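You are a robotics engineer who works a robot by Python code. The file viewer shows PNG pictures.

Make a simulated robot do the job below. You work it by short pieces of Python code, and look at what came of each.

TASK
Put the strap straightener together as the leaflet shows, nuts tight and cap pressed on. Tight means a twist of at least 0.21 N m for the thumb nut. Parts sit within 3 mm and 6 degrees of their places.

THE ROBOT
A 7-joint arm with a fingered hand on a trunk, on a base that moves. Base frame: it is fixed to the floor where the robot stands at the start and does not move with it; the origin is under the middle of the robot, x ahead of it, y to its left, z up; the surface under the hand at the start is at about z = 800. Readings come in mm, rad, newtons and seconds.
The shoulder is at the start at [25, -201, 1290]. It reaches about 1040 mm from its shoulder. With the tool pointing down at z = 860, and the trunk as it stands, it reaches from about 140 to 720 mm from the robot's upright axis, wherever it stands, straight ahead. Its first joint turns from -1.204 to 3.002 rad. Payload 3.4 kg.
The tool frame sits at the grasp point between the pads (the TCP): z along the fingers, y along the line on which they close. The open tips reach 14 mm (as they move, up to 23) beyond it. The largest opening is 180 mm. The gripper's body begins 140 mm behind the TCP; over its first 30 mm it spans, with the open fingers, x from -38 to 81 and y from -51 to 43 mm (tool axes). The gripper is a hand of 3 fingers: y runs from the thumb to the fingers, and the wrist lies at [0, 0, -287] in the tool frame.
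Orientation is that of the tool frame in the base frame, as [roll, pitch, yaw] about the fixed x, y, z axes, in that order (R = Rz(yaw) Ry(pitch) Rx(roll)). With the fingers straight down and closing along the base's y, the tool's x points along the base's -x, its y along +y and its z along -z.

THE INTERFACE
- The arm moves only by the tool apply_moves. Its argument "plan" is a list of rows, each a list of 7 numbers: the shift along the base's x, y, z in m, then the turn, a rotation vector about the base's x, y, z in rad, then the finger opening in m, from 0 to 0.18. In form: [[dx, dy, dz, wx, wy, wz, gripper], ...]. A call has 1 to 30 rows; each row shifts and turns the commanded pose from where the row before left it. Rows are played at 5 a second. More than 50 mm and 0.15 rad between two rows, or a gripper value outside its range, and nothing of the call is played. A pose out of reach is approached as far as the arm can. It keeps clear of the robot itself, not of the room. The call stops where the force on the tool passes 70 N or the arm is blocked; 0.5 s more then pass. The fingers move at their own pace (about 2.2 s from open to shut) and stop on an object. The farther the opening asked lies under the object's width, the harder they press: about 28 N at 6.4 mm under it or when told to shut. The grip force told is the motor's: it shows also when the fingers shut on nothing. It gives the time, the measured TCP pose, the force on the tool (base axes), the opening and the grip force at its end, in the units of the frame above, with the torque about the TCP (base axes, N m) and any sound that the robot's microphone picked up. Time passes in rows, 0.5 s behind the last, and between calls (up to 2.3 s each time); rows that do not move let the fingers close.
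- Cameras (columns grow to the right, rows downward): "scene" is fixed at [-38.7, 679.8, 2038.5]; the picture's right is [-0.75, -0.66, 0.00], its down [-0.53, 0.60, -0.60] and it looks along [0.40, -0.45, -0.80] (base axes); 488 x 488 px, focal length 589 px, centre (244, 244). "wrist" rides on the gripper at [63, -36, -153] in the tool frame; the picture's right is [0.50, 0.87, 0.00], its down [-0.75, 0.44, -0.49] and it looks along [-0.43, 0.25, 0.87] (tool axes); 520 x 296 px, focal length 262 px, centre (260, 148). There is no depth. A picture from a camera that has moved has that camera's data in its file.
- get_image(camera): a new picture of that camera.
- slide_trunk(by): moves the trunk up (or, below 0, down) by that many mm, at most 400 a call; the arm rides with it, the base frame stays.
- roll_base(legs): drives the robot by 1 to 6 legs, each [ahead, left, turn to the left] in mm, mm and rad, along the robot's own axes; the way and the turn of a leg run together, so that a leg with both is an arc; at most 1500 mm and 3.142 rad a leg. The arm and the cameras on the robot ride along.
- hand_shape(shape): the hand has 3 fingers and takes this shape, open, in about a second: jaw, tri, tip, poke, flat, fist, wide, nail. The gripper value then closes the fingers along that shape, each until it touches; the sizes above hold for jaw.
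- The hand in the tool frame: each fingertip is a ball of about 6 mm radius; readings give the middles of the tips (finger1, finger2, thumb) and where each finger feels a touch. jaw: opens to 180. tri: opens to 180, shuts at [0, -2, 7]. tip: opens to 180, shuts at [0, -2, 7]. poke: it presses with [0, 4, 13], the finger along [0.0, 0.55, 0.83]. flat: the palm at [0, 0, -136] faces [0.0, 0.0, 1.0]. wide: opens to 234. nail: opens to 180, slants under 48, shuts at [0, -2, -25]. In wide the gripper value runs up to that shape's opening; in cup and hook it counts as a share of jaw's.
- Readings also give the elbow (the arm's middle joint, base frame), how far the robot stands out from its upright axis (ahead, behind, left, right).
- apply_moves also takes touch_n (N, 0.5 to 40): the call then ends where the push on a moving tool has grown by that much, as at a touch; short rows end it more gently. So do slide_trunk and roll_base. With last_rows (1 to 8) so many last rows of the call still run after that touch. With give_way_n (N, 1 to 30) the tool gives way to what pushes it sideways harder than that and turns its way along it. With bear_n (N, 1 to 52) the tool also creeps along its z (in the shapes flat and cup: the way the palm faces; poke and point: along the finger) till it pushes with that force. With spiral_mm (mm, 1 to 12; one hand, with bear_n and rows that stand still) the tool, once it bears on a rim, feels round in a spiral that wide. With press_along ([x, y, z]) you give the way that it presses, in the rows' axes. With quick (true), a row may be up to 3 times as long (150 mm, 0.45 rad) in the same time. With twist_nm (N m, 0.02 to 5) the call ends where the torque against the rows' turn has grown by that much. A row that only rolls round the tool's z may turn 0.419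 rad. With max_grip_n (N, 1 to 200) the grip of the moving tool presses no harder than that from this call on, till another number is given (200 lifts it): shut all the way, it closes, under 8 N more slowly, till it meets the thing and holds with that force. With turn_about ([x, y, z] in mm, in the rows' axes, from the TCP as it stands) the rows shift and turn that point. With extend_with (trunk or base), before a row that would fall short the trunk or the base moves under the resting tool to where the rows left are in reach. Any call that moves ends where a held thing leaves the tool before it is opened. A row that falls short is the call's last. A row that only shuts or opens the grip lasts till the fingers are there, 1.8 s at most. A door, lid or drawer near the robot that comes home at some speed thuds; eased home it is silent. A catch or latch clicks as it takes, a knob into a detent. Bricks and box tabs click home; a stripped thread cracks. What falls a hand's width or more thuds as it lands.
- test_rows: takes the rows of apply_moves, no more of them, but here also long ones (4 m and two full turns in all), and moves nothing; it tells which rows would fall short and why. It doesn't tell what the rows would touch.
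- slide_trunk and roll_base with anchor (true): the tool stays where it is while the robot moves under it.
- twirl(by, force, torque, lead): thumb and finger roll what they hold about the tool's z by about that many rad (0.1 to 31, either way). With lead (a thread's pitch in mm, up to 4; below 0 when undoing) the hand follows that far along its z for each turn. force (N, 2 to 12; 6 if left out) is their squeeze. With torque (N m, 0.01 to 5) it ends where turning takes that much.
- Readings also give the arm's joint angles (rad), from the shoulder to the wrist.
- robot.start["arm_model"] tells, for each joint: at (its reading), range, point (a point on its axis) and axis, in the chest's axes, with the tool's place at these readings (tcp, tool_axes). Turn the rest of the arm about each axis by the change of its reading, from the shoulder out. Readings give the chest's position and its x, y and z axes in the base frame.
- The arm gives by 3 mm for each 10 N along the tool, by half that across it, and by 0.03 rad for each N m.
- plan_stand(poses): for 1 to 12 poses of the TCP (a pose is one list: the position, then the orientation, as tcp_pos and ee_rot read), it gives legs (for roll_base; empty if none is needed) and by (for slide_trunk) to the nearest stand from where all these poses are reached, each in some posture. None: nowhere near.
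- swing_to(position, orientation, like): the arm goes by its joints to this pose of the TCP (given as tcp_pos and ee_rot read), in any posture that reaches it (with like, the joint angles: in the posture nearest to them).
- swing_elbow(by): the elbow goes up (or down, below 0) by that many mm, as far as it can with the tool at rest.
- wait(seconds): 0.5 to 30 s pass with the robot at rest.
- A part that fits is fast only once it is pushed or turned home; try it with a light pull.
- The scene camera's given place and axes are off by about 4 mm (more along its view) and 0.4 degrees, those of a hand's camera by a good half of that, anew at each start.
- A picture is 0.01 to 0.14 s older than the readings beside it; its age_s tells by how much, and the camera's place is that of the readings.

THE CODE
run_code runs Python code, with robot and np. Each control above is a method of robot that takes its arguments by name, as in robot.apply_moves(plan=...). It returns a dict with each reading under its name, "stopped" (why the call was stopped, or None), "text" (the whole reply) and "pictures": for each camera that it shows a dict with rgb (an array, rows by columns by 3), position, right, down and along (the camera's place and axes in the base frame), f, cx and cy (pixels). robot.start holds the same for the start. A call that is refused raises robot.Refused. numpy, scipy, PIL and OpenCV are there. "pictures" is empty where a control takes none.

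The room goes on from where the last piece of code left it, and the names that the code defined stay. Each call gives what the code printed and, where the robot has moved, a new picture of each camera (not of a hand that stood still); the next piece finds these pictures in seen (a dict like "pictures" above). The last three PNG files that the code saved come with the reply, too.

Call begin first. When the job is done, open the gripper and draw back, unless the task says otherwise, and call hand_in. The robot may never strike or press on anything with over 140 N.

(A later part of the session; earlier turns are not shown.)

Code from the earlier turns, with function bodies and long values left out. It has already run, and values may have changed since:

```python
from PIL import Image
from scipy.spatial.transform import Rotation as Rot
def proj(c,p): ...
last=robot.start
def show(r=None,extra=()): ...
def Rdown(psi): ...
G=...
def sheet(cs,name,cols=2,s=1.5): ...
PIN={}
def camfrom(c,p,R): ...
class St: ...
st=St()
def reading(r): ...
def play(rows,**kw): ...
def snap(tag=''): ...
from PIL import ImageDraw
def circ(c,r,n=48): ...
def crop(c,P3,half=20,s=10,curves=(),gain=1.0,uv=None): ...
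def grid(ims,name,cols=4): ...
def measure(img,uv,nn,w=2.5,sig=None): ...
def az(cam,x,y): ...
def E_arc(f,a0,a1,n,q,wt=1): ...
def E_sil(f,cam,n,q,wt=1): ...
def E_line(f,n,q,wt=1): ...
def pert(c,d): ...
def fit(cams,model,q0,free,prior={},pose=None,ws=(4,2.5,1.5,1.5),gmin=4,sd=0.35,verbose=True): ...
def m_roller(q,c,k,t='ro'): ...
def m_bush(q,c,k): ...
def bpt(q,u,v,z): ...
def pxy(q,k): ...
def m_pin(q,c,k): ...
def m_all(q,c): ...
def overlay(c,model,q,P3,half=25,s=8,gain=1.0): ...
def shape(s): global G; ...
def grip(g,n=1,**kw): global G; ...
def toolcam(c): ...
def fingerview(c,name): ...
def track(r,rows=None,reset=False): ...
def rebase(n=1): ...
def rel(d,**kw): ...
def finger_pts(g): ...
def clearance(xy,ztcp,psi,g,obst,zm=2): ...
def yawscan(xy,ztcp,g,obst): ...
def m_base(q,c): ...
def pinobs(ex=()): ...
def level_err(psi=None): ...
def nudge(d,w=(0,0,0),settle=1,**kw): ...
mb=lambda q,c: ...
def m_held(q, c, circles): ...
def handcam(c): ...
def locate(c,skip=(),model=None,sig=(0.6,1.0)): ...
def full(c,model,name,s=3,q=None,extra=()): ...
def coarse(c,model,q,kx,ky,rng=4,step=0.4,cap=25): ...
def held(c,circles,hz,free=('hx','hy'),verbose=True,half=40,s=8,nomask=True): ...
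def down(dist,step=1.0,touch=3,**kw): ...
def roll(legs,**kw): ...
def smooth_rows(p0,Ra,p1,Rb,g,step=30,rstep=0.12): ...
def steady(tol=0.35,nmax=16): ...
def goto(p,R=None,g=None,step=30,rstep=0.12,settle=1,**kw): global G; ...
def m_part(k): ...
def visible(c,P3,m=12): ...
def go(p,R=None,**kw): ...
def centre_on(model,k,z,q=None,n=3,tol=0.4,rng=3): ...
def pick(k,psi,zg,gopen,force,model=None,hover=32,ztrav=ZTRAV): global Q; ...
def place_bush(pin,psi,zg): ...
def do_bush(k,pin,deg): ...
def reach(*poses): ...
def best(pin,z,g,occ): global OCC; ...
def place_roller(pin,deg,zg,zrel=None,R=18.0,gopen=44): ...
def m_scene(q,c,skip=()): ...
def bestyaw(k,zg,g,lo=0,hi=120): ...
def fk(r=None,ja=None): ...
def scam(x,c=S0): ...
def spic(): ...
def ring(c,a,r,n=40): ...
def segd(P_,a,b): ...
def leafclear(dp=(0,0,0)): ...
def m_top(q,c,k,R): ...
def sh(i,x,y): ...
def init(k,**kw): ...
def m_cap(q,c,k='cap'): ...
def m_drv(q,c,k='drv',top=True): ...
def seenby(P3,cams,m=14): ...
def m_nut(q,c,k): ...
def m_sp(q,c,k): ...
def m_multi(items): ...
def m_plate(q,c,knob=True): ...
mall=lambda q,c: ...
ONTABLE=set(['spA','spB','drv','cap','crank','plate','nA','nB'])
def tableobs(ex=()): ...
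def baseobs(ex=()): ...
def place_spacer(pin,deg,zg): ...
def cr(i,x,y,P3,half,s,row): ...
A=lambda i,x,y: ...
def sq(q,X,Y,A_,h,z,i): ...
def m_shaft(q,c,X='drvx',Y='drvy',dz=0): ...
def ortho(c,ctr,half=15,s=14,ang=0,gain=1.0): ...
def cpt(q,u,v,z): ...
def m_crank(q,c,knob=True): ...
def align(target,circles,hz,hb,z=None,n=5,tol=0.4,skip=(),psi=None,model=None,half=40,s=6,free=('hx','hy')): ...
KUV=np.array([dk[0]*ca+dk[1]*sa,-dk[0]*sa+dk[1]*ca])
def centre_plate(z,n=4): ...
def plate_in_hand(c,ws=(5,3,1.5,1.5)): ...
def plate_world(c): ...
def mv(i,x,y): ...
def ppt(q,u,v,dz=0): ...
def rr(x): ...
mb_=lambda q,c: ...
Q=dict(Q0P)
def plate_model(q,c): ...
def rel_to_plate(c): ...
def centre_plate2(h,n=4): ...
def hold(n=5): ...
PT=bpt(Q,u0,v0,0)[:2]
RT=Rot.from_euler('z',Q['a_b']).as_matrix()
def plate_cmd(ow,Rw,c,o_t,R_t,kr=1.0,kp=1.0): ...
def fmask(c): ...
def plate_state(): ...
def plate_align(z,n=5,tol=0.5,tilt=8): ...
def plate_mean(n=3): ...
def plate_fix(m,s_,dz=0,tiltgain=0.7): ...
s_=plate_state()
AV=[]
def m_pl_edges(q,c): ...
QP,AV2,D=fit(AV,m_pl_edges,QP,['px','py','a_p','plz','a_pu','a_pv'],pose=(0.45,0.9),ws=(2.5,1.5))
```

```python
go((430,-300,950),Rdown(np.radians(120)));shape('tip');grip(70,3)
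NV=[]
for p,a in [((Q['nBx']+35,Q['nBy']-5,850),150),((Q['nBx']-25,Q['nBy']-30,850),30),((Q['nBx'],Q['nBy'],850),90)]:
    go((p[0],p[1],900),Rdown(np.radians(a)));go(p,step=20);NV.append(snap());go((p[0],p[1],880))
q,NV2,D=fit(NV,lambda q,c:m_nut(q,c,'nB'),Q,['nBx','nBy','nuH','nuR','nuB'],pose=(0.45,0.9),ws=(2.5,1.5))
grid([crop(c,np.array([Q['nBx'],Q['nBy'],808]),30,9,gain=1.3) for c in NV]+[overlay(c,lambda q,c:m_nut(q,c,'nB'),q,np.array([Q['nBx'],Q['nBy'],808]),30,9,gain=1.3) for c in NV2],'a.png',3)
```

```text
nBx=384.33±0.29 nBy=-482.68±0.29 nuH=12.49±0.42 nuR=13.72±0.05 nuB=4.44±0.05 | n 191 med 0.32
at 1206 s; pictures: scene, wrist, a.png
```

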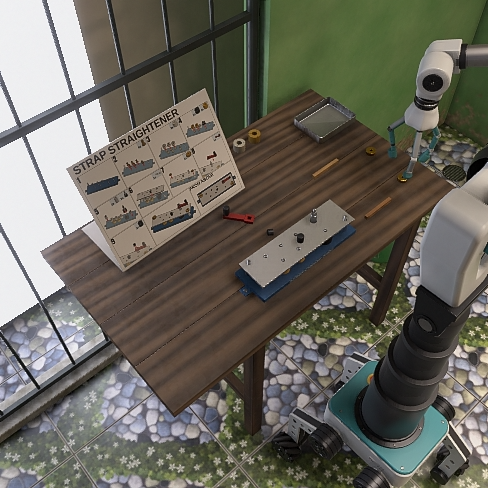

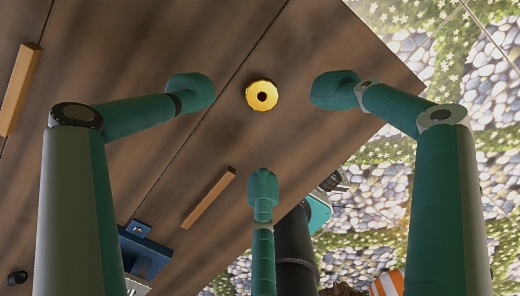

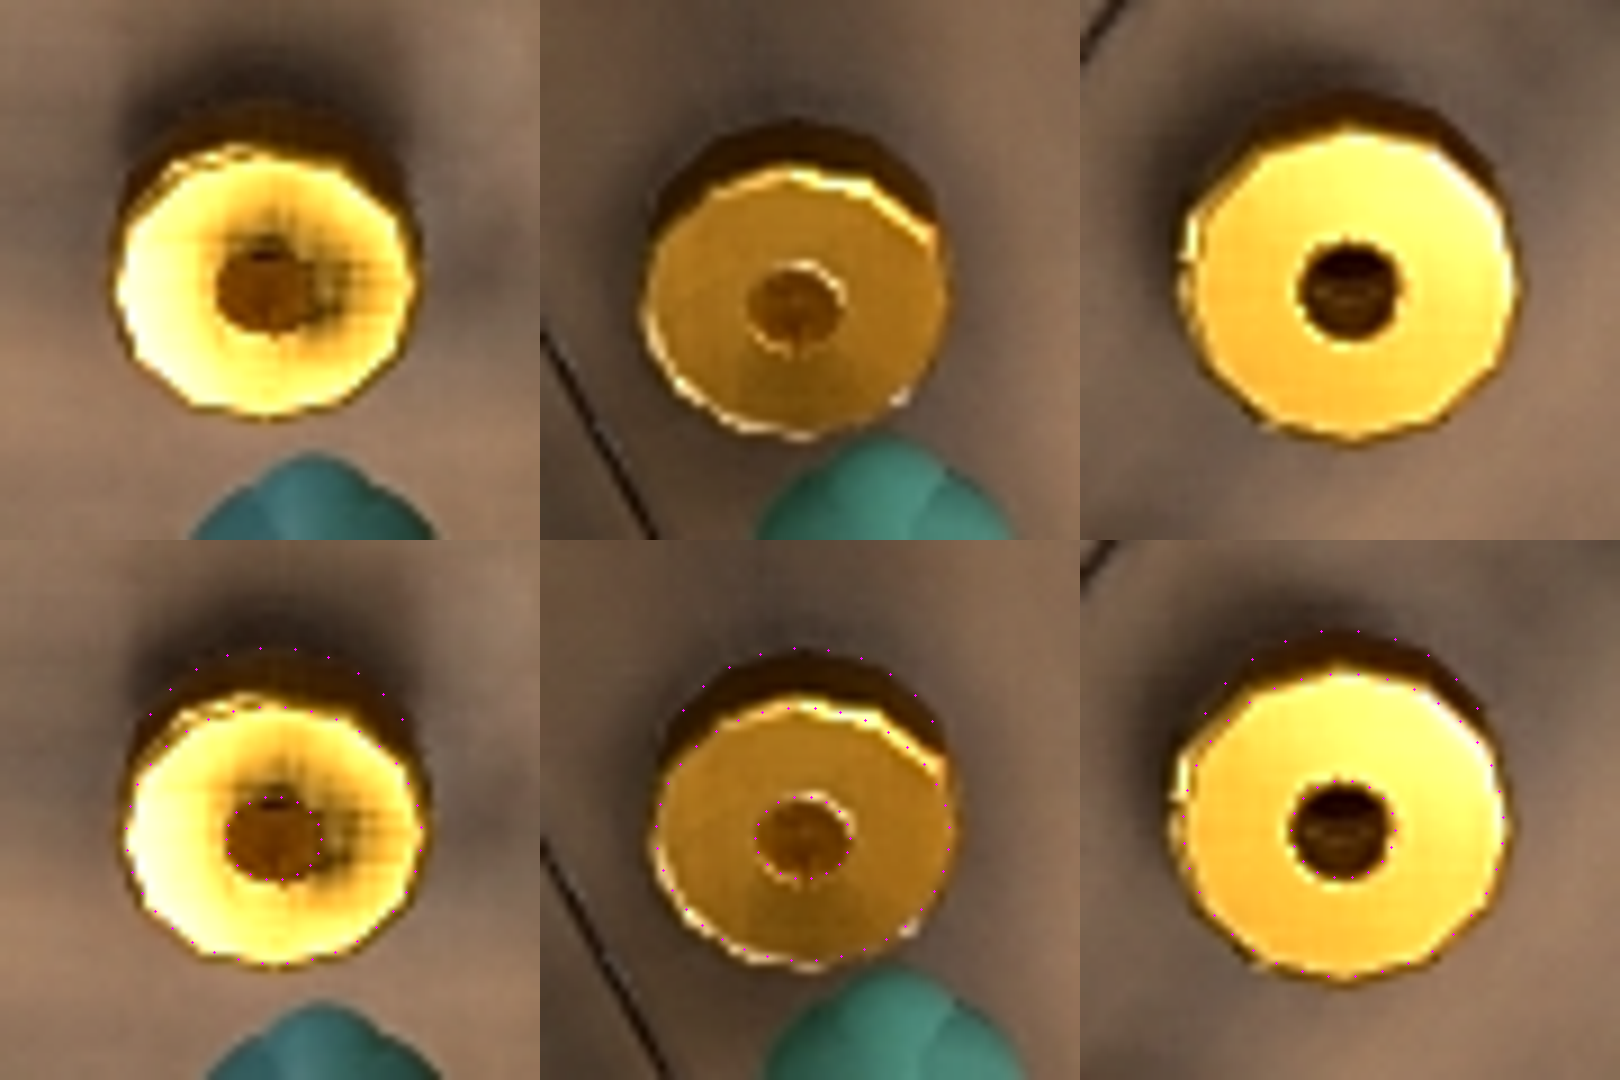

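```python
Q.update({k:QP[k] for k in('px','py','a_p','plz')});Q.update(a_pu=0,a_pv=0,px=PT[0],py=PT[1],plz=854)
NUT={}
def hidden_by_plate(q,c,P3):
    t=(q['plz']-3-P3[:,2])/(c['position'][2]-P3[:,2]);X=P3+(c['position']-P3)*t[:,None];ca,sa=np.cos(q['a_p']),np.sin(q['a_p'])
    u=(X[:,0]-q['px'])*ca+(X[:,1]-q['py'])*sa;v=-(X[:,0]-q['px'])*sa+(X[:,1]-q['py'])*ca
    return (np.abs(u)<165)&(np.abs(v)<50)
def m_asm(q,c,skip=()):
    els=[(f,T_,w*(~hidden_by_plate(q,c,f(q)))) for f,T_,w in m_base(q,c)]
    pe=m_plate(q,c,False);els+=pe[9:]
    for k,e_ in zip(PIN,pe[:9]):
        if k in skip or k=='D': continue
        if k[0]=='S':
            if k in NUT: continue
            a=az(c,*pxy(q,k));els+=[E_sil(lambda q,k=k:(*pxy(q,k),858,866,3.9),c,5,q),E_arc(lambda q,k=k:(*pxy(q,k),q['sz'],3.5),0,2*np.pi,12,q)]
        else: els+=[(e_[0],e_[1],0.7),E_arc(lambda q,k=k:(*pxy(q,k),q['pz'],q['pT']),0,2*np.pi,8,q,0.5)]
    kx=lambda q:ppt(q,*KUV)[:2];a=az(c,*kx(q))
    els+=[E_arc(lambda q:(*kx(q),q['plz']+20,8.6),a+1.6,a+2*np.pi-1.6,12,q),E_arc(lambda q:(*kx(q),q['plz'],8.6),a-1.4,a+1.4,10,q)]
    return els
def full(c,model,name,s=3,q=None,extra=()):
    q=q or Q
    im=Image.fromarray(c['rgb']).resize((c['rgb'].shape[1]*s,c['rgb'].shape[0]*s),Image.BICUBIC);d=ImageDraw.Draw(im)
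    for P_ in [e[0](q)[np.ones(len(e[1]))*e[2]>0] for e in (model(q,c) if model else [])]+list(extra):
        for a in proj(c,P_)*s: d.ellipse([a[0]-1,a[1]-1,a[0]+1,a[1]+1],fill=(255,0,255))
    im.save(name)
Q,AV2,D=fit(AV,m_asm,Q,['px','py','a_p','plz'],pose=(0.45,0.9),ws=(2.5,1.5,1.2));print(D);full(AV2[0],m_asm,'b.png')
Q.update(nuH=12.3,nuR=13.9,nuB=4.35,nBx=384.2,nBy=-482.6)
def pick_nut(k,deg,force=9):
    global Q
    psi=np.radians(deg);xy=(Q[k+'x'],Q[k+'y']);model=lambda q,c:m_nut(q,c,k)
    go((*xy,880),Rdown(psi),g=42);go((*xy,840),step=15)
    q,c=centre_on(model,k,840,n=1);goto(st.p+[0,0,-19],step=8,touch_n=3)
    q,c=centre_on(model,k,821,q=q,n=3,rng=1.2);Q=q
    r=down(8,0.5,1.5);print(r.get('touch'));zt=st.rp[2]
    nudge([0,0,1.2]);c=snap();im=overlay(c,model,q,np.array([*xy,810]),40,6)
    grip(0,6,max_grip_n=force);show(extra=['touch']);zgrip=st.rp[2]
    goto(st.p+[0,0,15],step=6);goto(np.r_[st.p[:2],930],step=20)
    return zgrip,im
NUTC=[(0,13.9,0,2*np.pi,36,1),(0,4.35,0,2*np.pi,20,1.5)]
zg,im=pick_nut('nB',105);ONTABLE.discard('nB')
qh,im2=held(snap(),NUTC,813.5-zg,s=6);grid([im,im2],'a.png',2);show(extra=['touch'])
```

```text
px=452.84±0.07 py=-84.72±0.09 a_p=-1.7134±0.00 plz=854.59±0.18 | n 865 med 0.17
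[[ 0.32 -0.02  0.14 -0.06 -0.22 -0.34]
 [-0.21  0.85  0.1   0.83  0.1   0.73]
 [-0.41  0.38  0.29  0.28 -0.06  0.11]]
  centre nB [ 383.  -483.1] d [-0.68 -0.64 -0.3 ] w [1.07 2.75 0.  ]
  centre nB [ 383.1 -482.5] d [-0.13  0.31 -0.43] w [1.35 3.47 0.  ]
  down -> z 814.5 F [-0.9, 0.1, 2.0] T [0.01, 0.02, 0.01] stop stopped in row 16: the force on the tool changed by as much as was ask 
[None, [-22.7, 13.9, 13.3], None]
t 1220.6 stop None tcp [383.2, -483.1, 815.1] rot [-3.139, -0.003, -1.311] F [-0.1, -0.6, 0.1] T [0.01, 0.01, -0.04] gap 25.1 gf 9.0 ('touch', [[13.0, 7.8, 6.8], [-13.0, 7.1, 6.5], [0.2, -13.8, 7.3]])
hx=0.66±0.05 hy=-0.67±0.05 | n 52 med 0.25
t 1225.9 stop None tcp [384.2, -483.6, 930.7] rot [-3.139, -0.003, -1.311] F [0.2, 0.0, -0.3] T [0.0, 0.02, -0.01] gap 25.1 gf 8.9 ('touch', [[13.5, 8.4, 7.4], [-11.8, 6.6, 7.5], [0.0, -14.2, 7.4]])
at 1226 s; pictures: scene, wrist, b.png, a.png
```

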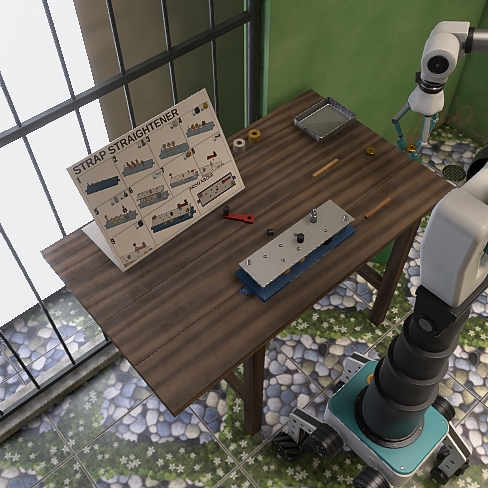

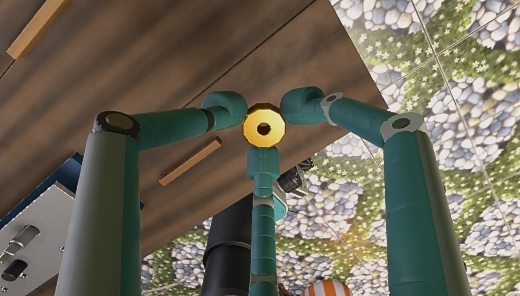

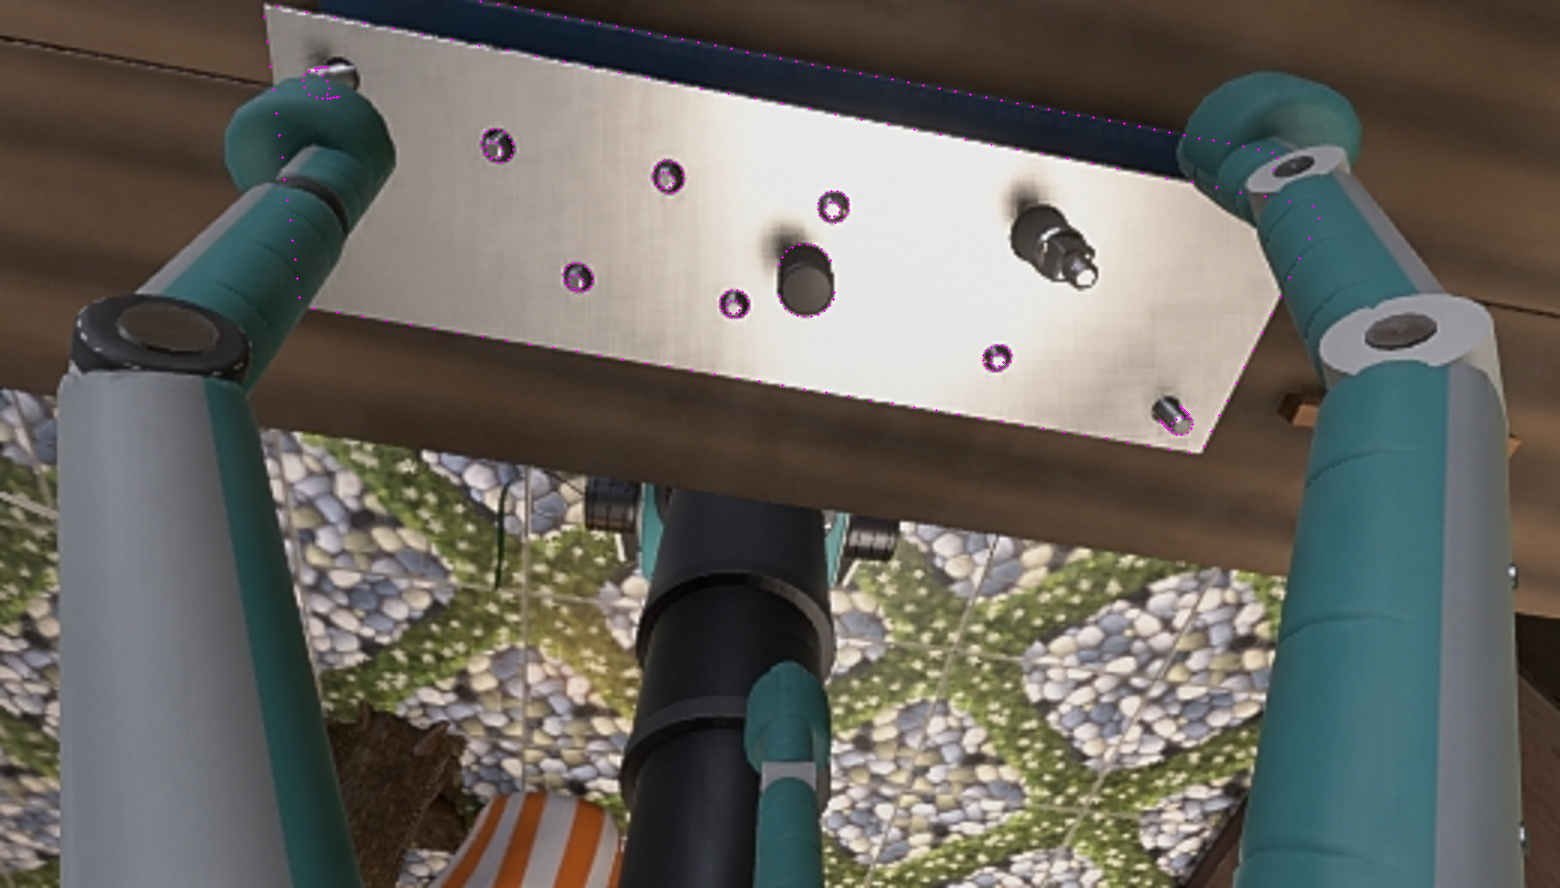

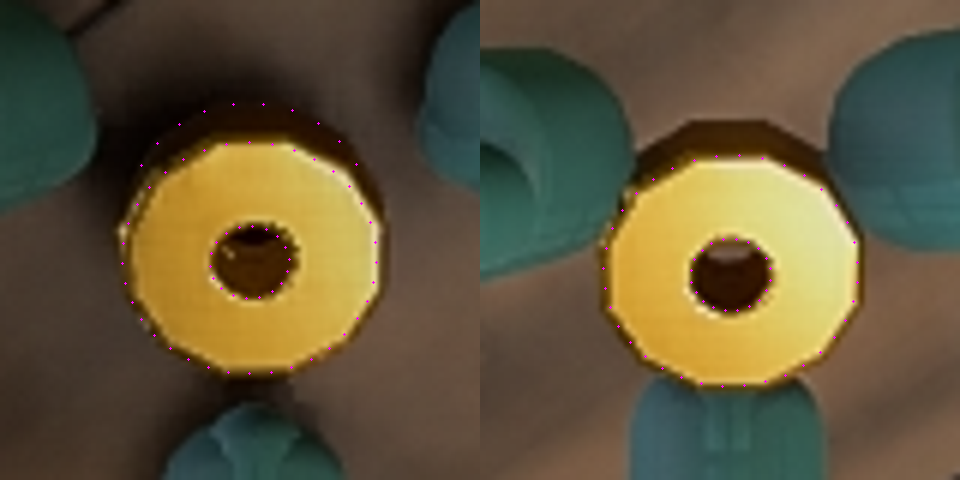

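```python
hb=800.3-zg;hz=813.3-zg;xy=pxy(Q,'S2');print(hb,hz)
go((400,-330,930),Rdown(np.radians(200)));go((*xy,925),Rdown(np.radians(300)));go((*xy,872.5-hb),step=12);show(extra=['joint angles'])
masm=lambda k:(lambda q,c:m_asm(q,c,(k,)))
c,d,im=align(xy,NUTC,hz,hb,872.5-hb,model=masm('S2'),tol=0.3,n=7)
full(c,masm('S2'),'b.png')
r=down(10,0.5,2.0);print(r['text'])
qh,im2=held(snap(),NUTC,hz,s=6);grid([im,im2],'a.png',2);print('nut bottom',st.rp[2]+hb)
```

```text
-14.81107146732677 -1.8110714673267694
t 1238.3 stop None tcp [404.9, -218.4, 887.8] rot [-3.136, -0.003, 2.1] F [-0.3, 0.4, -0.8] T [0.0, -0.03, 0.0] gap 25.2 gf 6.2 ('joint angles', [1.201, 0.869, -1.473, 2.133, -1.881, 1.541, -2.513])
  align held [ 0.6  -0.09  0.    0.  ] d [ 0.29 -1.06 -0.68] w [-1.05 -5.62 -0.  ] D [ 0.02  0.32  0.83  0.49  0.04 -0.14]
  align held [ 0.61 -0.07  0.    0.  ] d [ 0.83 -0.04 -0.42] w [-0.44 -6.33 -0.  ] D [-0.02 -0.23  0.88  0.25 -0.03 -0.15]
  align held [ 0.45 -0.51  0.    0.  ] d [-0.63 -0.51 -1.21] w [ 0.5  -5.68  0.  ] D [-0.32 -0.69  0.49  0.18 -0.02  0.12]
  align held [ 0.42 -0.5   0.    0.  ] d [-0.08  0.33 -0.12] w [-0.68 -6.39 -0.  ] D [-0.02 -0.33  0.54  0.25  0.03 -0.21]
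  align held [ 0.44 -0.48  0.    0.  ] d [-0.05  0.25 -0.1 ] w [-0.6  -6.37 -0.  ] D [-0.02 -0.31  0.47  0.18  0.01 -0.17]
  down -> z 877.0 F [0.7, -0.5, -0.7] T [-0.05, 0.02, 0.0] stop  
time: 1246.9
tcp_pos: [403.4, -220.0, 876.9]
ee_rot: [-3.136, -0.003, 2.1]
force: [0.7, -0.5, -0.7]
ft_torque: [-0.05, 0.02, 0.0]
finger_gap: 26.4
gripper_force: 6.5
shape: tip
fingertips: [[16.4, 9.5, 6.4], [-14.7, 9.4, 7.4], [0.1, -18.0, 6.9]]
touch: [[12.5, 6.7, 7.6], [-10.9, 6.6, 7.2], [0.0, -14.2, 7.4]]
joint angles: [1.185, 0.871, -1.482, 2.122, -1.901, 1.525, -2.519]
elbow: [290.8, -554.0, 1195.8]
joints allow a turn about the tool's z of: [5.76, -0.524]
trunk travel left (down, up): [-405.0, 137.0]
robot x, y, heading: [64.7, -52.5, -0.097]
stands out: [466.0, 281.0, 257.0, 551.0]
chest position: [69.3, -59.6, 1296.7]
chest axes: [[0.995, -0.0983, -0.0162], [0.0983, 0.9951, 0.0042], [0.0157, -0.0058, 0.9999]]
stops so far: 1
hx=0.60±0.05 hy=-0.78±0.05 | n 54 med 0.38
nut bottom 862.1934445303972
at 1247 s; pictures: scene, wrist, b.png, a.png
```

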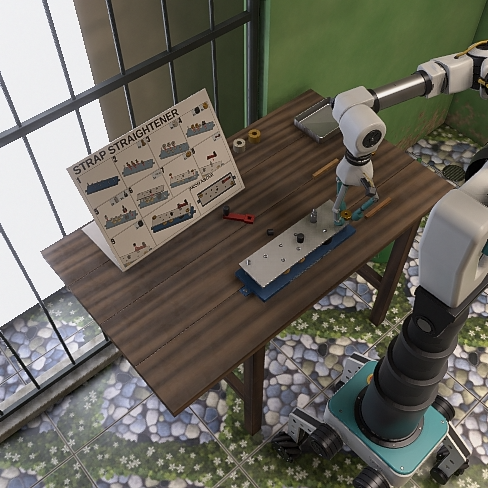

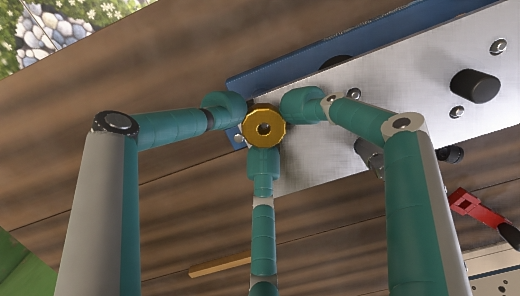

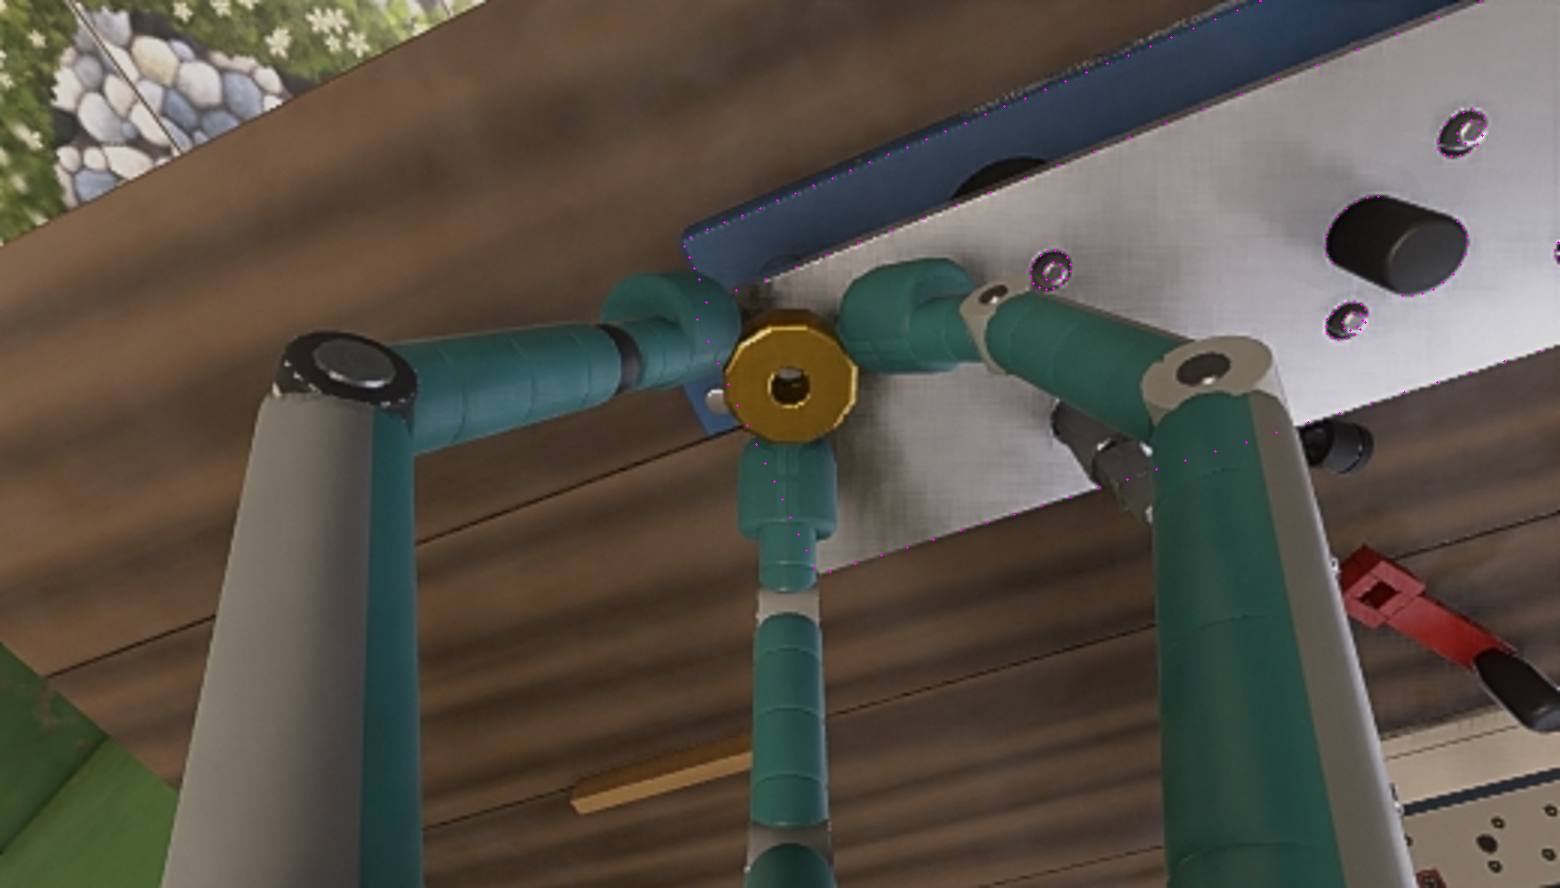

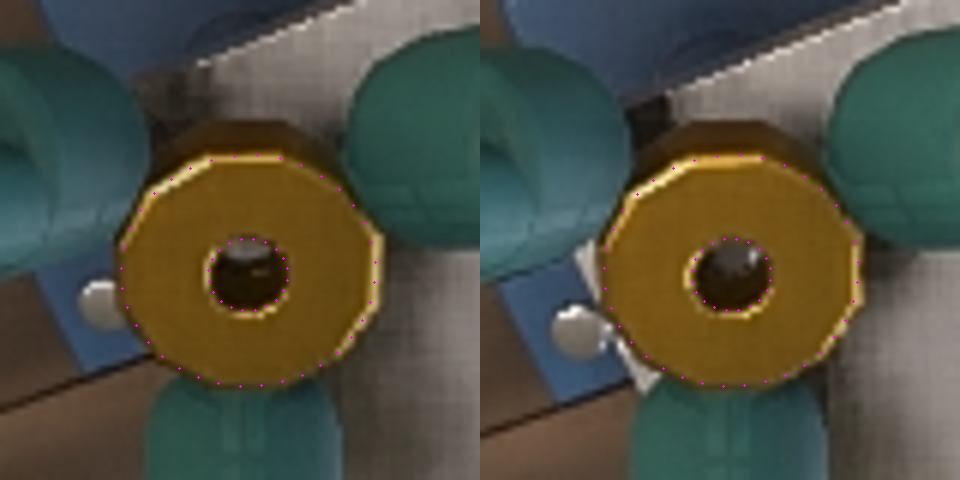

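```python
r=down(9,0.4,2.0);print(r['text']);print('nut bottom',st.rp[2]+hb)
hold(5)
c=snap();qh,im2=held(c,NUTC,hz,s=8);im2.save('a.png');c2=locate(c,model=masm('S2'));print(c2['tp'],c2['tp'][2]+hb)
```

```text
down -> z 873.5 F [1.8, 0.2, 0.2] T [-0.03, -0.01, -0.01] stop stopped in row 13: the force on the tool changed by as much as was ask 
time: 1250.0
tcp_pos: [403.8, -219.3, 873.1]
ee_rot: [-3.138, -0.003, 2.098]
force: [1.8, 0.2, 0.2]
ft_torque: [-0.03, -0.01, -0.01]
finger_gap: 24.7
gripper_force: 7.3
shape: tip
fingertips: [[16.4, 9.5, 6.4], [-14.7, 9.4, 7.4], [0.1, -18.0, 6.9]]
touch: [[13.3, 7.1, 6.4], [-12.1, 6.9, 6.6], [-0.3, -14.0, 6.5]]
joint angles: [1.18, 0.871, -1.485, 2.119, -1.908, 1.52, -2.522]
elbow: [289.9, -552.5, 1192.3]
joints allow a turn about the tool's z of: [5.76, -0.524]
trunk travel left (down, up): [-404.0, 138.0]
robot x, y, heading: [64.7, -52.5, -0.097]
stands out: [467.0, 281.0, 257.0, 550.0]
chest position: [69.2, -59.4, 1296.8]
chest axes: [[0.995, -0.0982, -0.0161], [0.0983, 0.9951, 0.0041], [0.0157, -0.0057, 0.9999]]
stops so far: 1
stopped in row 13: the force on the tool changed by as much as was asked; the commanded pose now lies on the row's line, as far along as the tool got
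nut bottom 858.7270921208819
  t 1251.2 z 873.4 meanF [1.25, -0.6, 0.36] T [-0.02, 0.01, -0.01] gap 26.0 gf 8.2 tips [[16.6, 8.6, 7.5], [-16.1, 9.4, 6.4], [0.1, -18.0, 6.9]] 
hx=0.04±0.06 hy=-0.58±0.05 | n 52 med 0.5
[ 403.89 -219.63  874.07] 859.2633274985518
at 1251 s; pictures: scene, wrist, a.png
```

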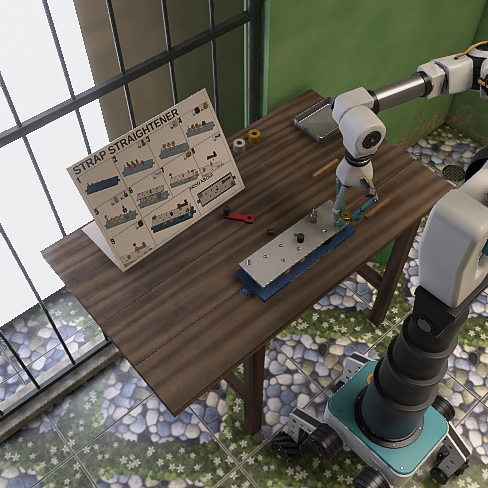

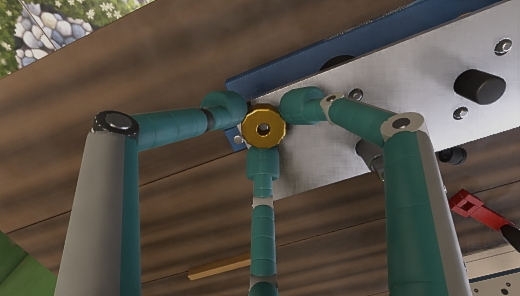

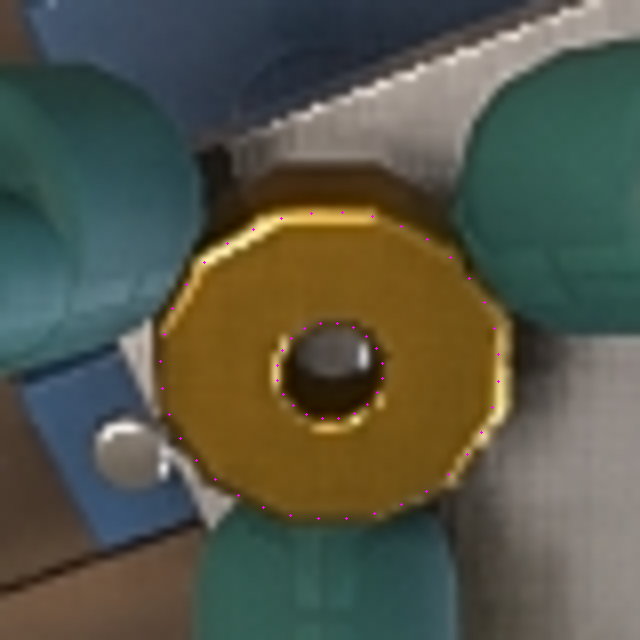

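```python
def turn(ang,step=0.14,dz=0.0,tail=2,**kw):
    n=int(np.ceil(abs(ang)/step));rows=[[0,0,dz/n/1000,0,0,ang/n,G/1000]]*n+[[0,0,0,0,0,0,G/1000]]*tail
    r=robot.apply_moves(plan=rows,**kw);track(r,rows,reset=('bear_n' in kw))
    print('  turn',round(ang,2),'tcp',st.rp,'yaw',round(r['ee_rot'][2],3),'j7',r['joint angles'][6],'F',r.get('mean force',r['force']),'T',r['ft_torque'],'gap',r['finger_gap'],'gf',r['gripper_force'],'|',(r['stopped'] or '')[:90],[ (k,r[k]) for k in r if 'sound' in k or 'heard' in k]);return r
for i in range(4):
    r=turn(-1.3,bear_n=2,twist_nm=0.15)
    if r['stopped']: break
print(r['text'])
c=snap();qh,im2=held(c,NUTC,hz,s=8);im2.save('a.png');c2=locate(c,model=masm('S2'));print(c2['tp'],c2['tp'][2]+hb)
```

```text
turn -1.3 tcp [ 403.3  -219.38  872.84] yaw 0.794 j7 -1.25 F [0.17, -0.28, 1.61] T [0.02, 0.01, 0.03] gap 25.8 gf 8.2 |  []
  turn -1.3 tcp [ 402.53 -219.53  872.92] yaw -0.501 j7 0.007 F [-0.76, 2.06, 1.38] T [0.06, 0.01, 0.03] gap 25.0 gf 9.5 |  []
  turn -1.3 tcp [ 404.01 -218.06  873.26] yaw -1.804 j7 1.251 F [-0.11, 2.25, 0.52] T [0.03, 0.01, 0.02] gap 24.8 gf 8.7 |  []
  turn -1.3 tcp [ 404.91 -218.85  872.46] yaw -3.102 j7 2.459 F [2.46, 0.1, 0.69] T [0.01, -0.02, 0.04] gap 25.8 gf 9.2 |  []
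time: 1261.8
tcp_pos: [404.2, -218.8, 872.2]
ee_rot: [3.139, -0.001, -3.102]
force: [1.1, -1.0, 1.1]
mean force: [2.46, 0.1, 0.69]
ft_torque: [0.01, -0.02, 0.04]
finger_gap: 25.8
gripper_force: 9.2
shape: tip
fingertips: [[16.3, 8.9, 7.1], [-14.7, 8.9, 7.0], [-0.2, -17.7, 6.8]]
touch: [[12.9, 7.2, 6.2], [-11.8, 7.1, 6.7], [-0.4, -13.3, 6.9]]
joint angles: [0.606, 0.731, -0.792, 2.143, -2.159, 1.909, 2.459]
elbow: [230.8, -510.6, 1058.9]
joints allow a turn about the tool's z of: [0.524, -5.76]
trunk travel left (down, up): [-404.0, 138.0]
robot x, y, heading: [64.7, -52.5, -0.097]
stands out: [466.0, 281.0, 257.0, 528.0]
chest position: [70.1, -58.8, 1297.7]
chest axes: [[0.995, -0.0983, -0.016], [0.0984, 0.9951, 0.0039], [0.0155, -0.0054, 0.9999]]
stops so far: 1
hx=0.23±0.05 hy=-0.68±0.06 | n 49 med 0.37
[ 404.27 -219.04  872.75] 857.9349270650263
at 1262 s; pictures: scene, wrist, a.png
```

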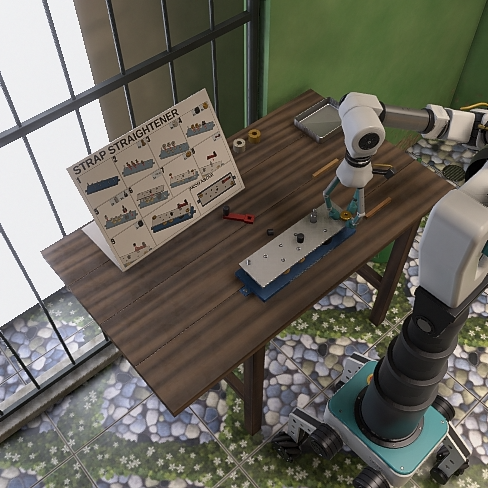

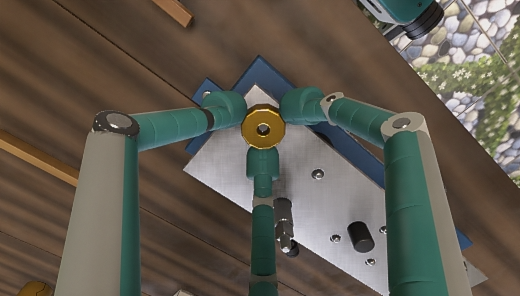

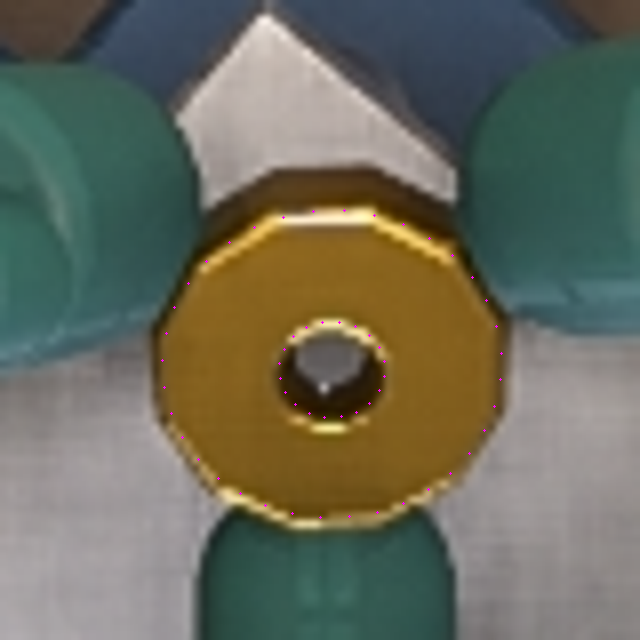

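```python
def psi_now(): 
    x=st.rR[:,0];return np.arctan2(-x[1],-x[0])
def nut_top(k):
    c=locate(snap(),model=masm(k));x,y=pxy(Q,k)
    m=lambda q,c:[E_arc(lambda q:(x,y,q['z'],13.9),0,2*np.pi,36,q),E_arc(lambda q:(x,y,q['z'],4.35),0,2*np.pi,20,q,1.5)]
    q,_,_=fit([c],m,dict(z=st.nz),['z'],verbose=False,ws=(2.5,1.5));st.nz=q['z'];return c,q['z']
def rewind(k,ang,ztcp):
    grip(38,2);c,zt=nut_top(k);x,y=pxy(Q,k)
    d=np.array([x,y,ztcp])-c['tp'];print('  nut top',round(zt,1),'d',d);nudge(d*[1,1,1],level_err()*0.5)
    n=int(np.ceil(ang/0.14))
    while n>0:
        m_=min(n,26);r=play([[0,0,0,0,0,ang/np.ceil(ang/0.14),G/1000]]*m_+[[0,0,0,0,0,0,G/1000]]*(m_==n),touch_n=6) ;n-=m_
        if r['stopped']: raise RuntimeError(r['stopped'])
    if last['elbow'][2]<1150: track(robot.swing_elbow(by=1220-last['elbow'][2]),reset=True)
    for i in range(3):
        c,zt=nut_top(k);d=np.array([x,y,ztcp])-c['tp']
        if np.hypot(*d[:2])<0.6 and abs(d[2])<0.6: break
        nudge(d*0.8)
    print('  rewound: d',d,'j7',last['joint angles'][6],'elbow',last['elbow'],'nut top',round(zt,1));return zt
def stroke(ang,lim=0.12,force=9):
    grip(0,5,max_grip_n=force);done=0
    for a in (ang/2,ang/2):
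        p0=psi_now();r=turn(-a,bear_n=1.5,twist_nm=lim);done+=(p0-psi_now())%(2*np.pi)
        if r['stopped']: break
    return r,done
st.nz=871;A5=np.radians(300)
for i in range(2):
    zt=rewind('S2',A5,max(870.6,st.nz+3));r,done=stroke(A5)
    if r['stopped']: break
print(r['text']);c,zt=nut_top('S2');print(zt);crop(c,np.r_[pxy(Q,'S2'),865],40,8).save('a.png')
```

```text
nut top 871.8 d [-0.04  0.28  2.45]
  rewound: d [-0.13  0.22 -0.08] j7 -2.536 elbow [297.8, -551.3, 1208.4] nut top 873.1
  turn -2.62 tcp [ 403.76 -219.53  872.39] yaw -0.489 j7 0.016 F [-0.87, -0.69, 2.14] T [-0.02, 0.01, 0.01] gap 26.8 gf 8.6 |  []
  turn -2.62 tcp [ 404.12 -219.12  872.02] yaw -3.101 j7 2.498 F [-0.82, -0.54, 1.54] T [-0.02, 0.01, -0.01] gap 26.9 gf 8.7 |  []
  nut top 871.7 d [-0.21 -0.1   4.58]
  rewound: d [-0.18  0.23 -0.05] j7 -2.538 elbow [293.3, -551.6, 1202.8] nut top 872.0
  turn -2.62 tcp [ 403.13 -218.19  874.85] yaw -0.489 j7 0.012 F [1.3, -0.51, 1.33] T [0.0, 0.0, 0.03] gap 26.6 gf 8.7 |  []
  turn -2.62 tcp [ 403.75 -219.2   872.93] yaw -3.104 j7 2.498 F [-1.24, -0.63, 0.21] T [-0.02, 0.03, 0.01] gap 27.7 gf 9.3 |  []
time: 1305.0
tcp_pos: [403.2, -219.0, 873.3]
ee_rot: [-3.141, -0.004, -3.104]
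force: [-2.4, -0.5, 1.1]
mean force: [-1.24, -0.63, 0.21]
ft_torque: [-0.02, 0.03, 0.01]
finger_gap: 27.7
gripper_force: 9.3
shape: tip
fingertips: [[15.5, 10.0, 7.4], [-15.8, 9.3, 6.1], [0.0, -18.6, 5.8]]
touch: [[10.8, 7.8, 7.1], [-13.3, 7.1, 6.3], [-0.5, -14.4, 6.2]]
joint angles: [0.661, 0.75, -0.86, 2.138, -2.126, 1.88, 2.498]
elbow: [238.6, -519.5, 1073.2]
joints allow a turn about the tool's z of: [0.524, -5.76]
trunk travel left (down, up): [-405.0, 137.0]
robot x, y, heading: [64.7, -52.5, -0.097]
stands out: [467.0, 281.0, 257.0, 533.0]
chest position: [69.8, -59.2, 1298.0]
chest axes: [[0.995, -0.0982, -0.0156], [0.0983, 0.9951, 0.0044], [0.0151, -0.0059, 0.9999]]
stops so far: 1
870.6976442154315
at 1305 s; pictures: scene, wrist, a.png
```

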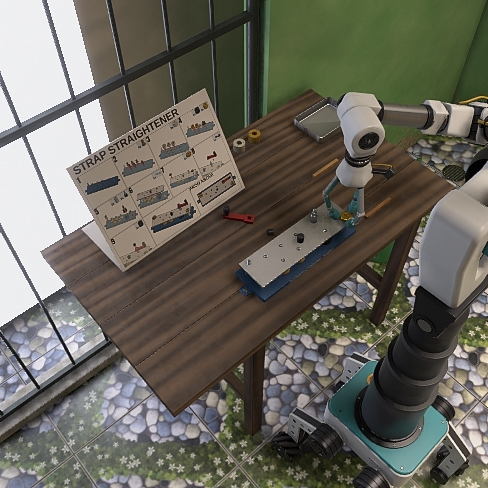

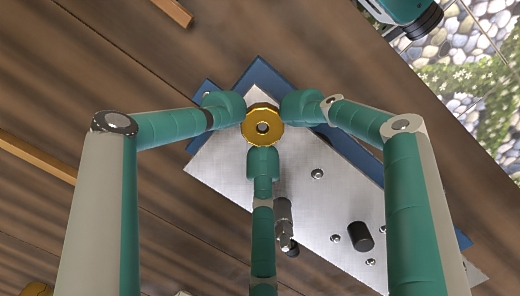

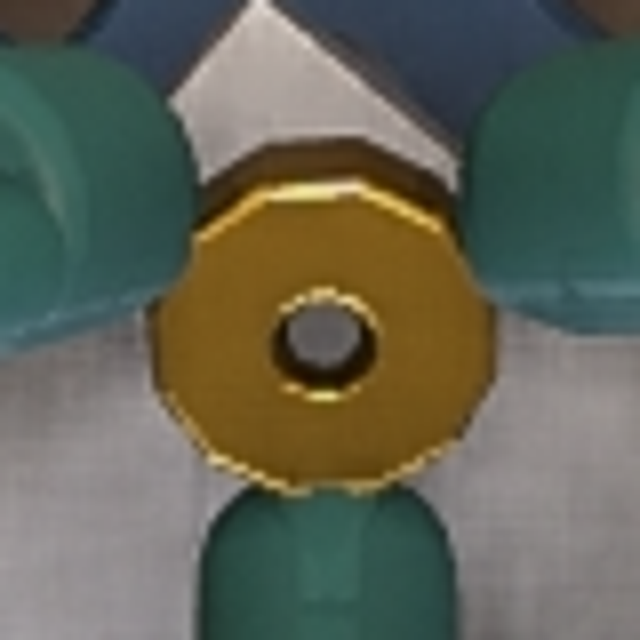

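```python
for i in range(4):
    zt=rewind('S2',A5,max(870.6,st.nz+2.0));r,done=stroke(A5)
    if r['stopped']: break
print(r['text'],done);c,zt=nut_top('S2');print(zt);crop(c,np.r_[pxy(Q,'S2'),865],40,8).save('a.png')
```

```text
nut top 870.1 d [-0.94 -0.21 -0.37]
  rewound: d [-0.34  0.22  0.2 ] j7 -2.534 elbow [297.9, -551.1, 1205.6] nut top 870.9
  turn -2.62 tcp [ 403.47 -218.25  870.32] yaw -0.486 j7 0.003 F [0.2, -1.9, 1.11] T [-0.03, -0.02, 0.04] gap 27.7 gf 9.3 |  []
  turn -2.62 tcp [ 404.   -219.02  870.27] yaw -3.103 j7 2.496 F [-2.71, -1.69, 1.07] T [-0.01, 0.02, 0.03] gap 26.2 gf 9.3 |  []
  nut top 869.7 d [-0.05 -0.43  2.8 ]
  rewound: d [-0.45  0.14 -0.06] j7 -2.538 elbow [298.3, -553.6, 1205.4] nut top 870.2
  turn -2.62 tcp [ 403.74 -219.63  871.94] yaw -0.486 j7 0.002 F [-1.61, -0.55, 2.03] T [0.02, 0.01, 0.04] gap 26.7 gf 9.0 |  []
  turn -2.62 tcp [ 403.78 -219.13  870.69] yaw -2.889 j7 2.295 F [-0.8, 0.4, 1.1] T [0.0, -0.01, 0.14] gap 27.2 gf 8.4 | stopped in row 19: the torque grew by the amount asked; the commanded pose is now the meas []
time: 1349.8
tcp_pos: [403.6, -219.5, 870.6]
ee_rot: [3.14, 0.001, -2.889]
force: [-0.8, 0.4, 1.1]
ft_torque: [0.0, -0.01, 0.14]
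finger_gap: 27.2
gripper_force: 8.4
shape: tip
fingertips: [[16.8, 10.1, 6.4], [-14.7, 9.8, 6.5], [-0.2, -17.5, 6.0]]
touch: [[12.6, 8.5, 7.2], [-12.1, 7.7, 6.9], [0.4, -14.9, 5.8]]
joint angles: [0.686, 0.773, -0.901, 2.136, -2.112, 1.838, 2.295]
elbow: [237.4, -522.6, 1080.5]
joints allow a turn about the tool's z of: [0.873, -5.411]
trunk travel left (down, up): [-405.0, 138.0]
robot x, y, heading: [64.7, -52.5, -0.097]
stands out: [466.0, 281.0, 257.0, 539.0]
chest position: [68.3, -58.3, 1298.3]
chest axes: [[0.995, -0.0982, -0.0157], [0.0983, 0.9951, 0.004], [0.0153, -0.0055, 0.9999]]
stops so far: 1
stopped in row 19: the torque grew by the amount asked; the commanded pose is now the measured one 5.018256815966936
869.4847051001933
at 1350 s; pictures: scene, wrist, a.png
```

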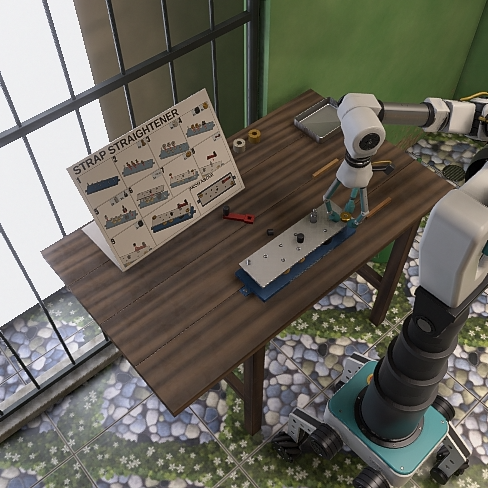

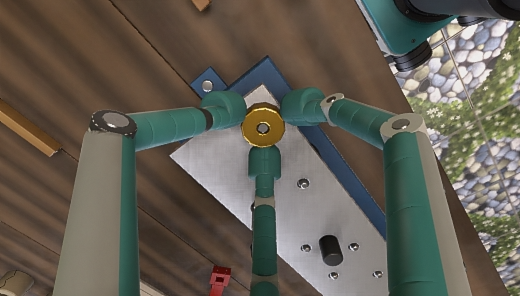

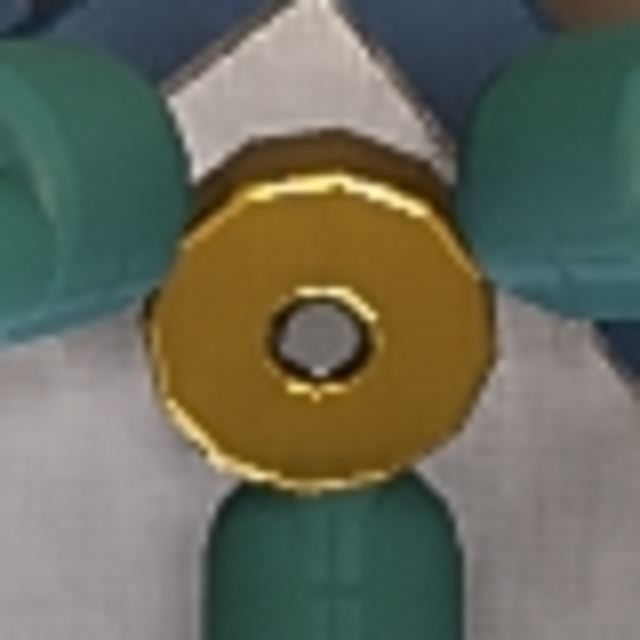

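```python
def tz(n=4):
    v=[]
    for i in range(n): r=track(robot.wait(seconds=0.5));v.append(r['ft_torque'][2])
    return float(np.mean(v))
def tighten(target=0.30,force=14,maxang=0.65):
    grip(0,6,max_grip_n=force);tot=0;t=tz();print('  start torque',round(t,3),'gf',last['gripper_force'])
    hist=[t]
    while t<target and tot<maxang and last['joint angles'][6]<2.93:
        a=0.04 if t<target-0.06 else 0.025
        r=play([[0,0,0,0,0,-a/2,0]]*2+[[0]*7]);tot+=a;t=tz(3);hist.append(t)
        print('  turned',round(tot,3),'torque',round(t,3),'gf',last['gripper_force'],'gap',last['finger_gap'],'tips',last['fingertips'],'F',last['mean force'],r['stopped'] or '',[l for l in (r['text']+last['text']).split('\n') if 'sound' in l or 'heard' in l])
        if t<max(hist)-0.07 or r['stopped']: break
    return hist
h=tighten();print(tz(6));c=snap();crop(c,np.r_[pxy(Q,'S2'),865],40,8).save('a.png')
```

```text
start torque 0.163 gf 13.7
  turned 0.04 torque 0.16 gf 13.7 gap 27.7 tips [[14.6, 9.7, 6.8], [-14.7, 9.8, 6.5], [-0.2, -17.5, 6.0]] F [-2.06, 1.29, -0.12]  []
  turned 0.08 torque 0.2 gf 14.6 gap 27.7 tips [[14.6, 9.7, 6.8], [-14.7, 9.8, 6.5], [-0.2, -17.5, 6.0]] F [-0.84, 1.13, -0.09]  []
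  turned 0.12 torque 0.193 gf 14.5 gap 27.7 tips [[14.6, 9.7, 6.8], [-14.7, 9.8, 6.5], [-0.2, -17.5, 6.0]] F [-1.14, -2.23, 0.19]  []
  turned 0.16 torque 0.203 gf 14.1 gap 27.6 tips [[15.7, 10.0, 6.8], [-14.7, 9.8, 6.5], [-0.2, -17.5, 6.0]] F [-1.05, 0.39, 0.02]  []
  turned 0.2 torque 0.227 gf 13.7 gap 27.7 tips [[15.0, 9.8, 7.1], [-14.7, 9.8, 6.5], [-0.2, -17.5, 6.0]] F [1.17, -0.85, 0.16]  []
  turned 0.24 torque 0.213 gf 14.4 gap 28.0 tips [[15.0, 9.8, 7.1], [-14.7, 9.8, 6.5], [-0.2, -17.5, 6.0]] F [-1.15, 0.45, 0.38]  []
  turned 0.28 torque 0.02 gf 14.6 gap 27.4 tips [[13.1, 12.3, 6.0], [-13.0, 8.3, 6.7], [0.6, -20.3, 6.0]] F [2.55, 4.77, 0.01]  []
-0.03666666666666667
at 1373 s; pictures: scene, wrist, a.png
```

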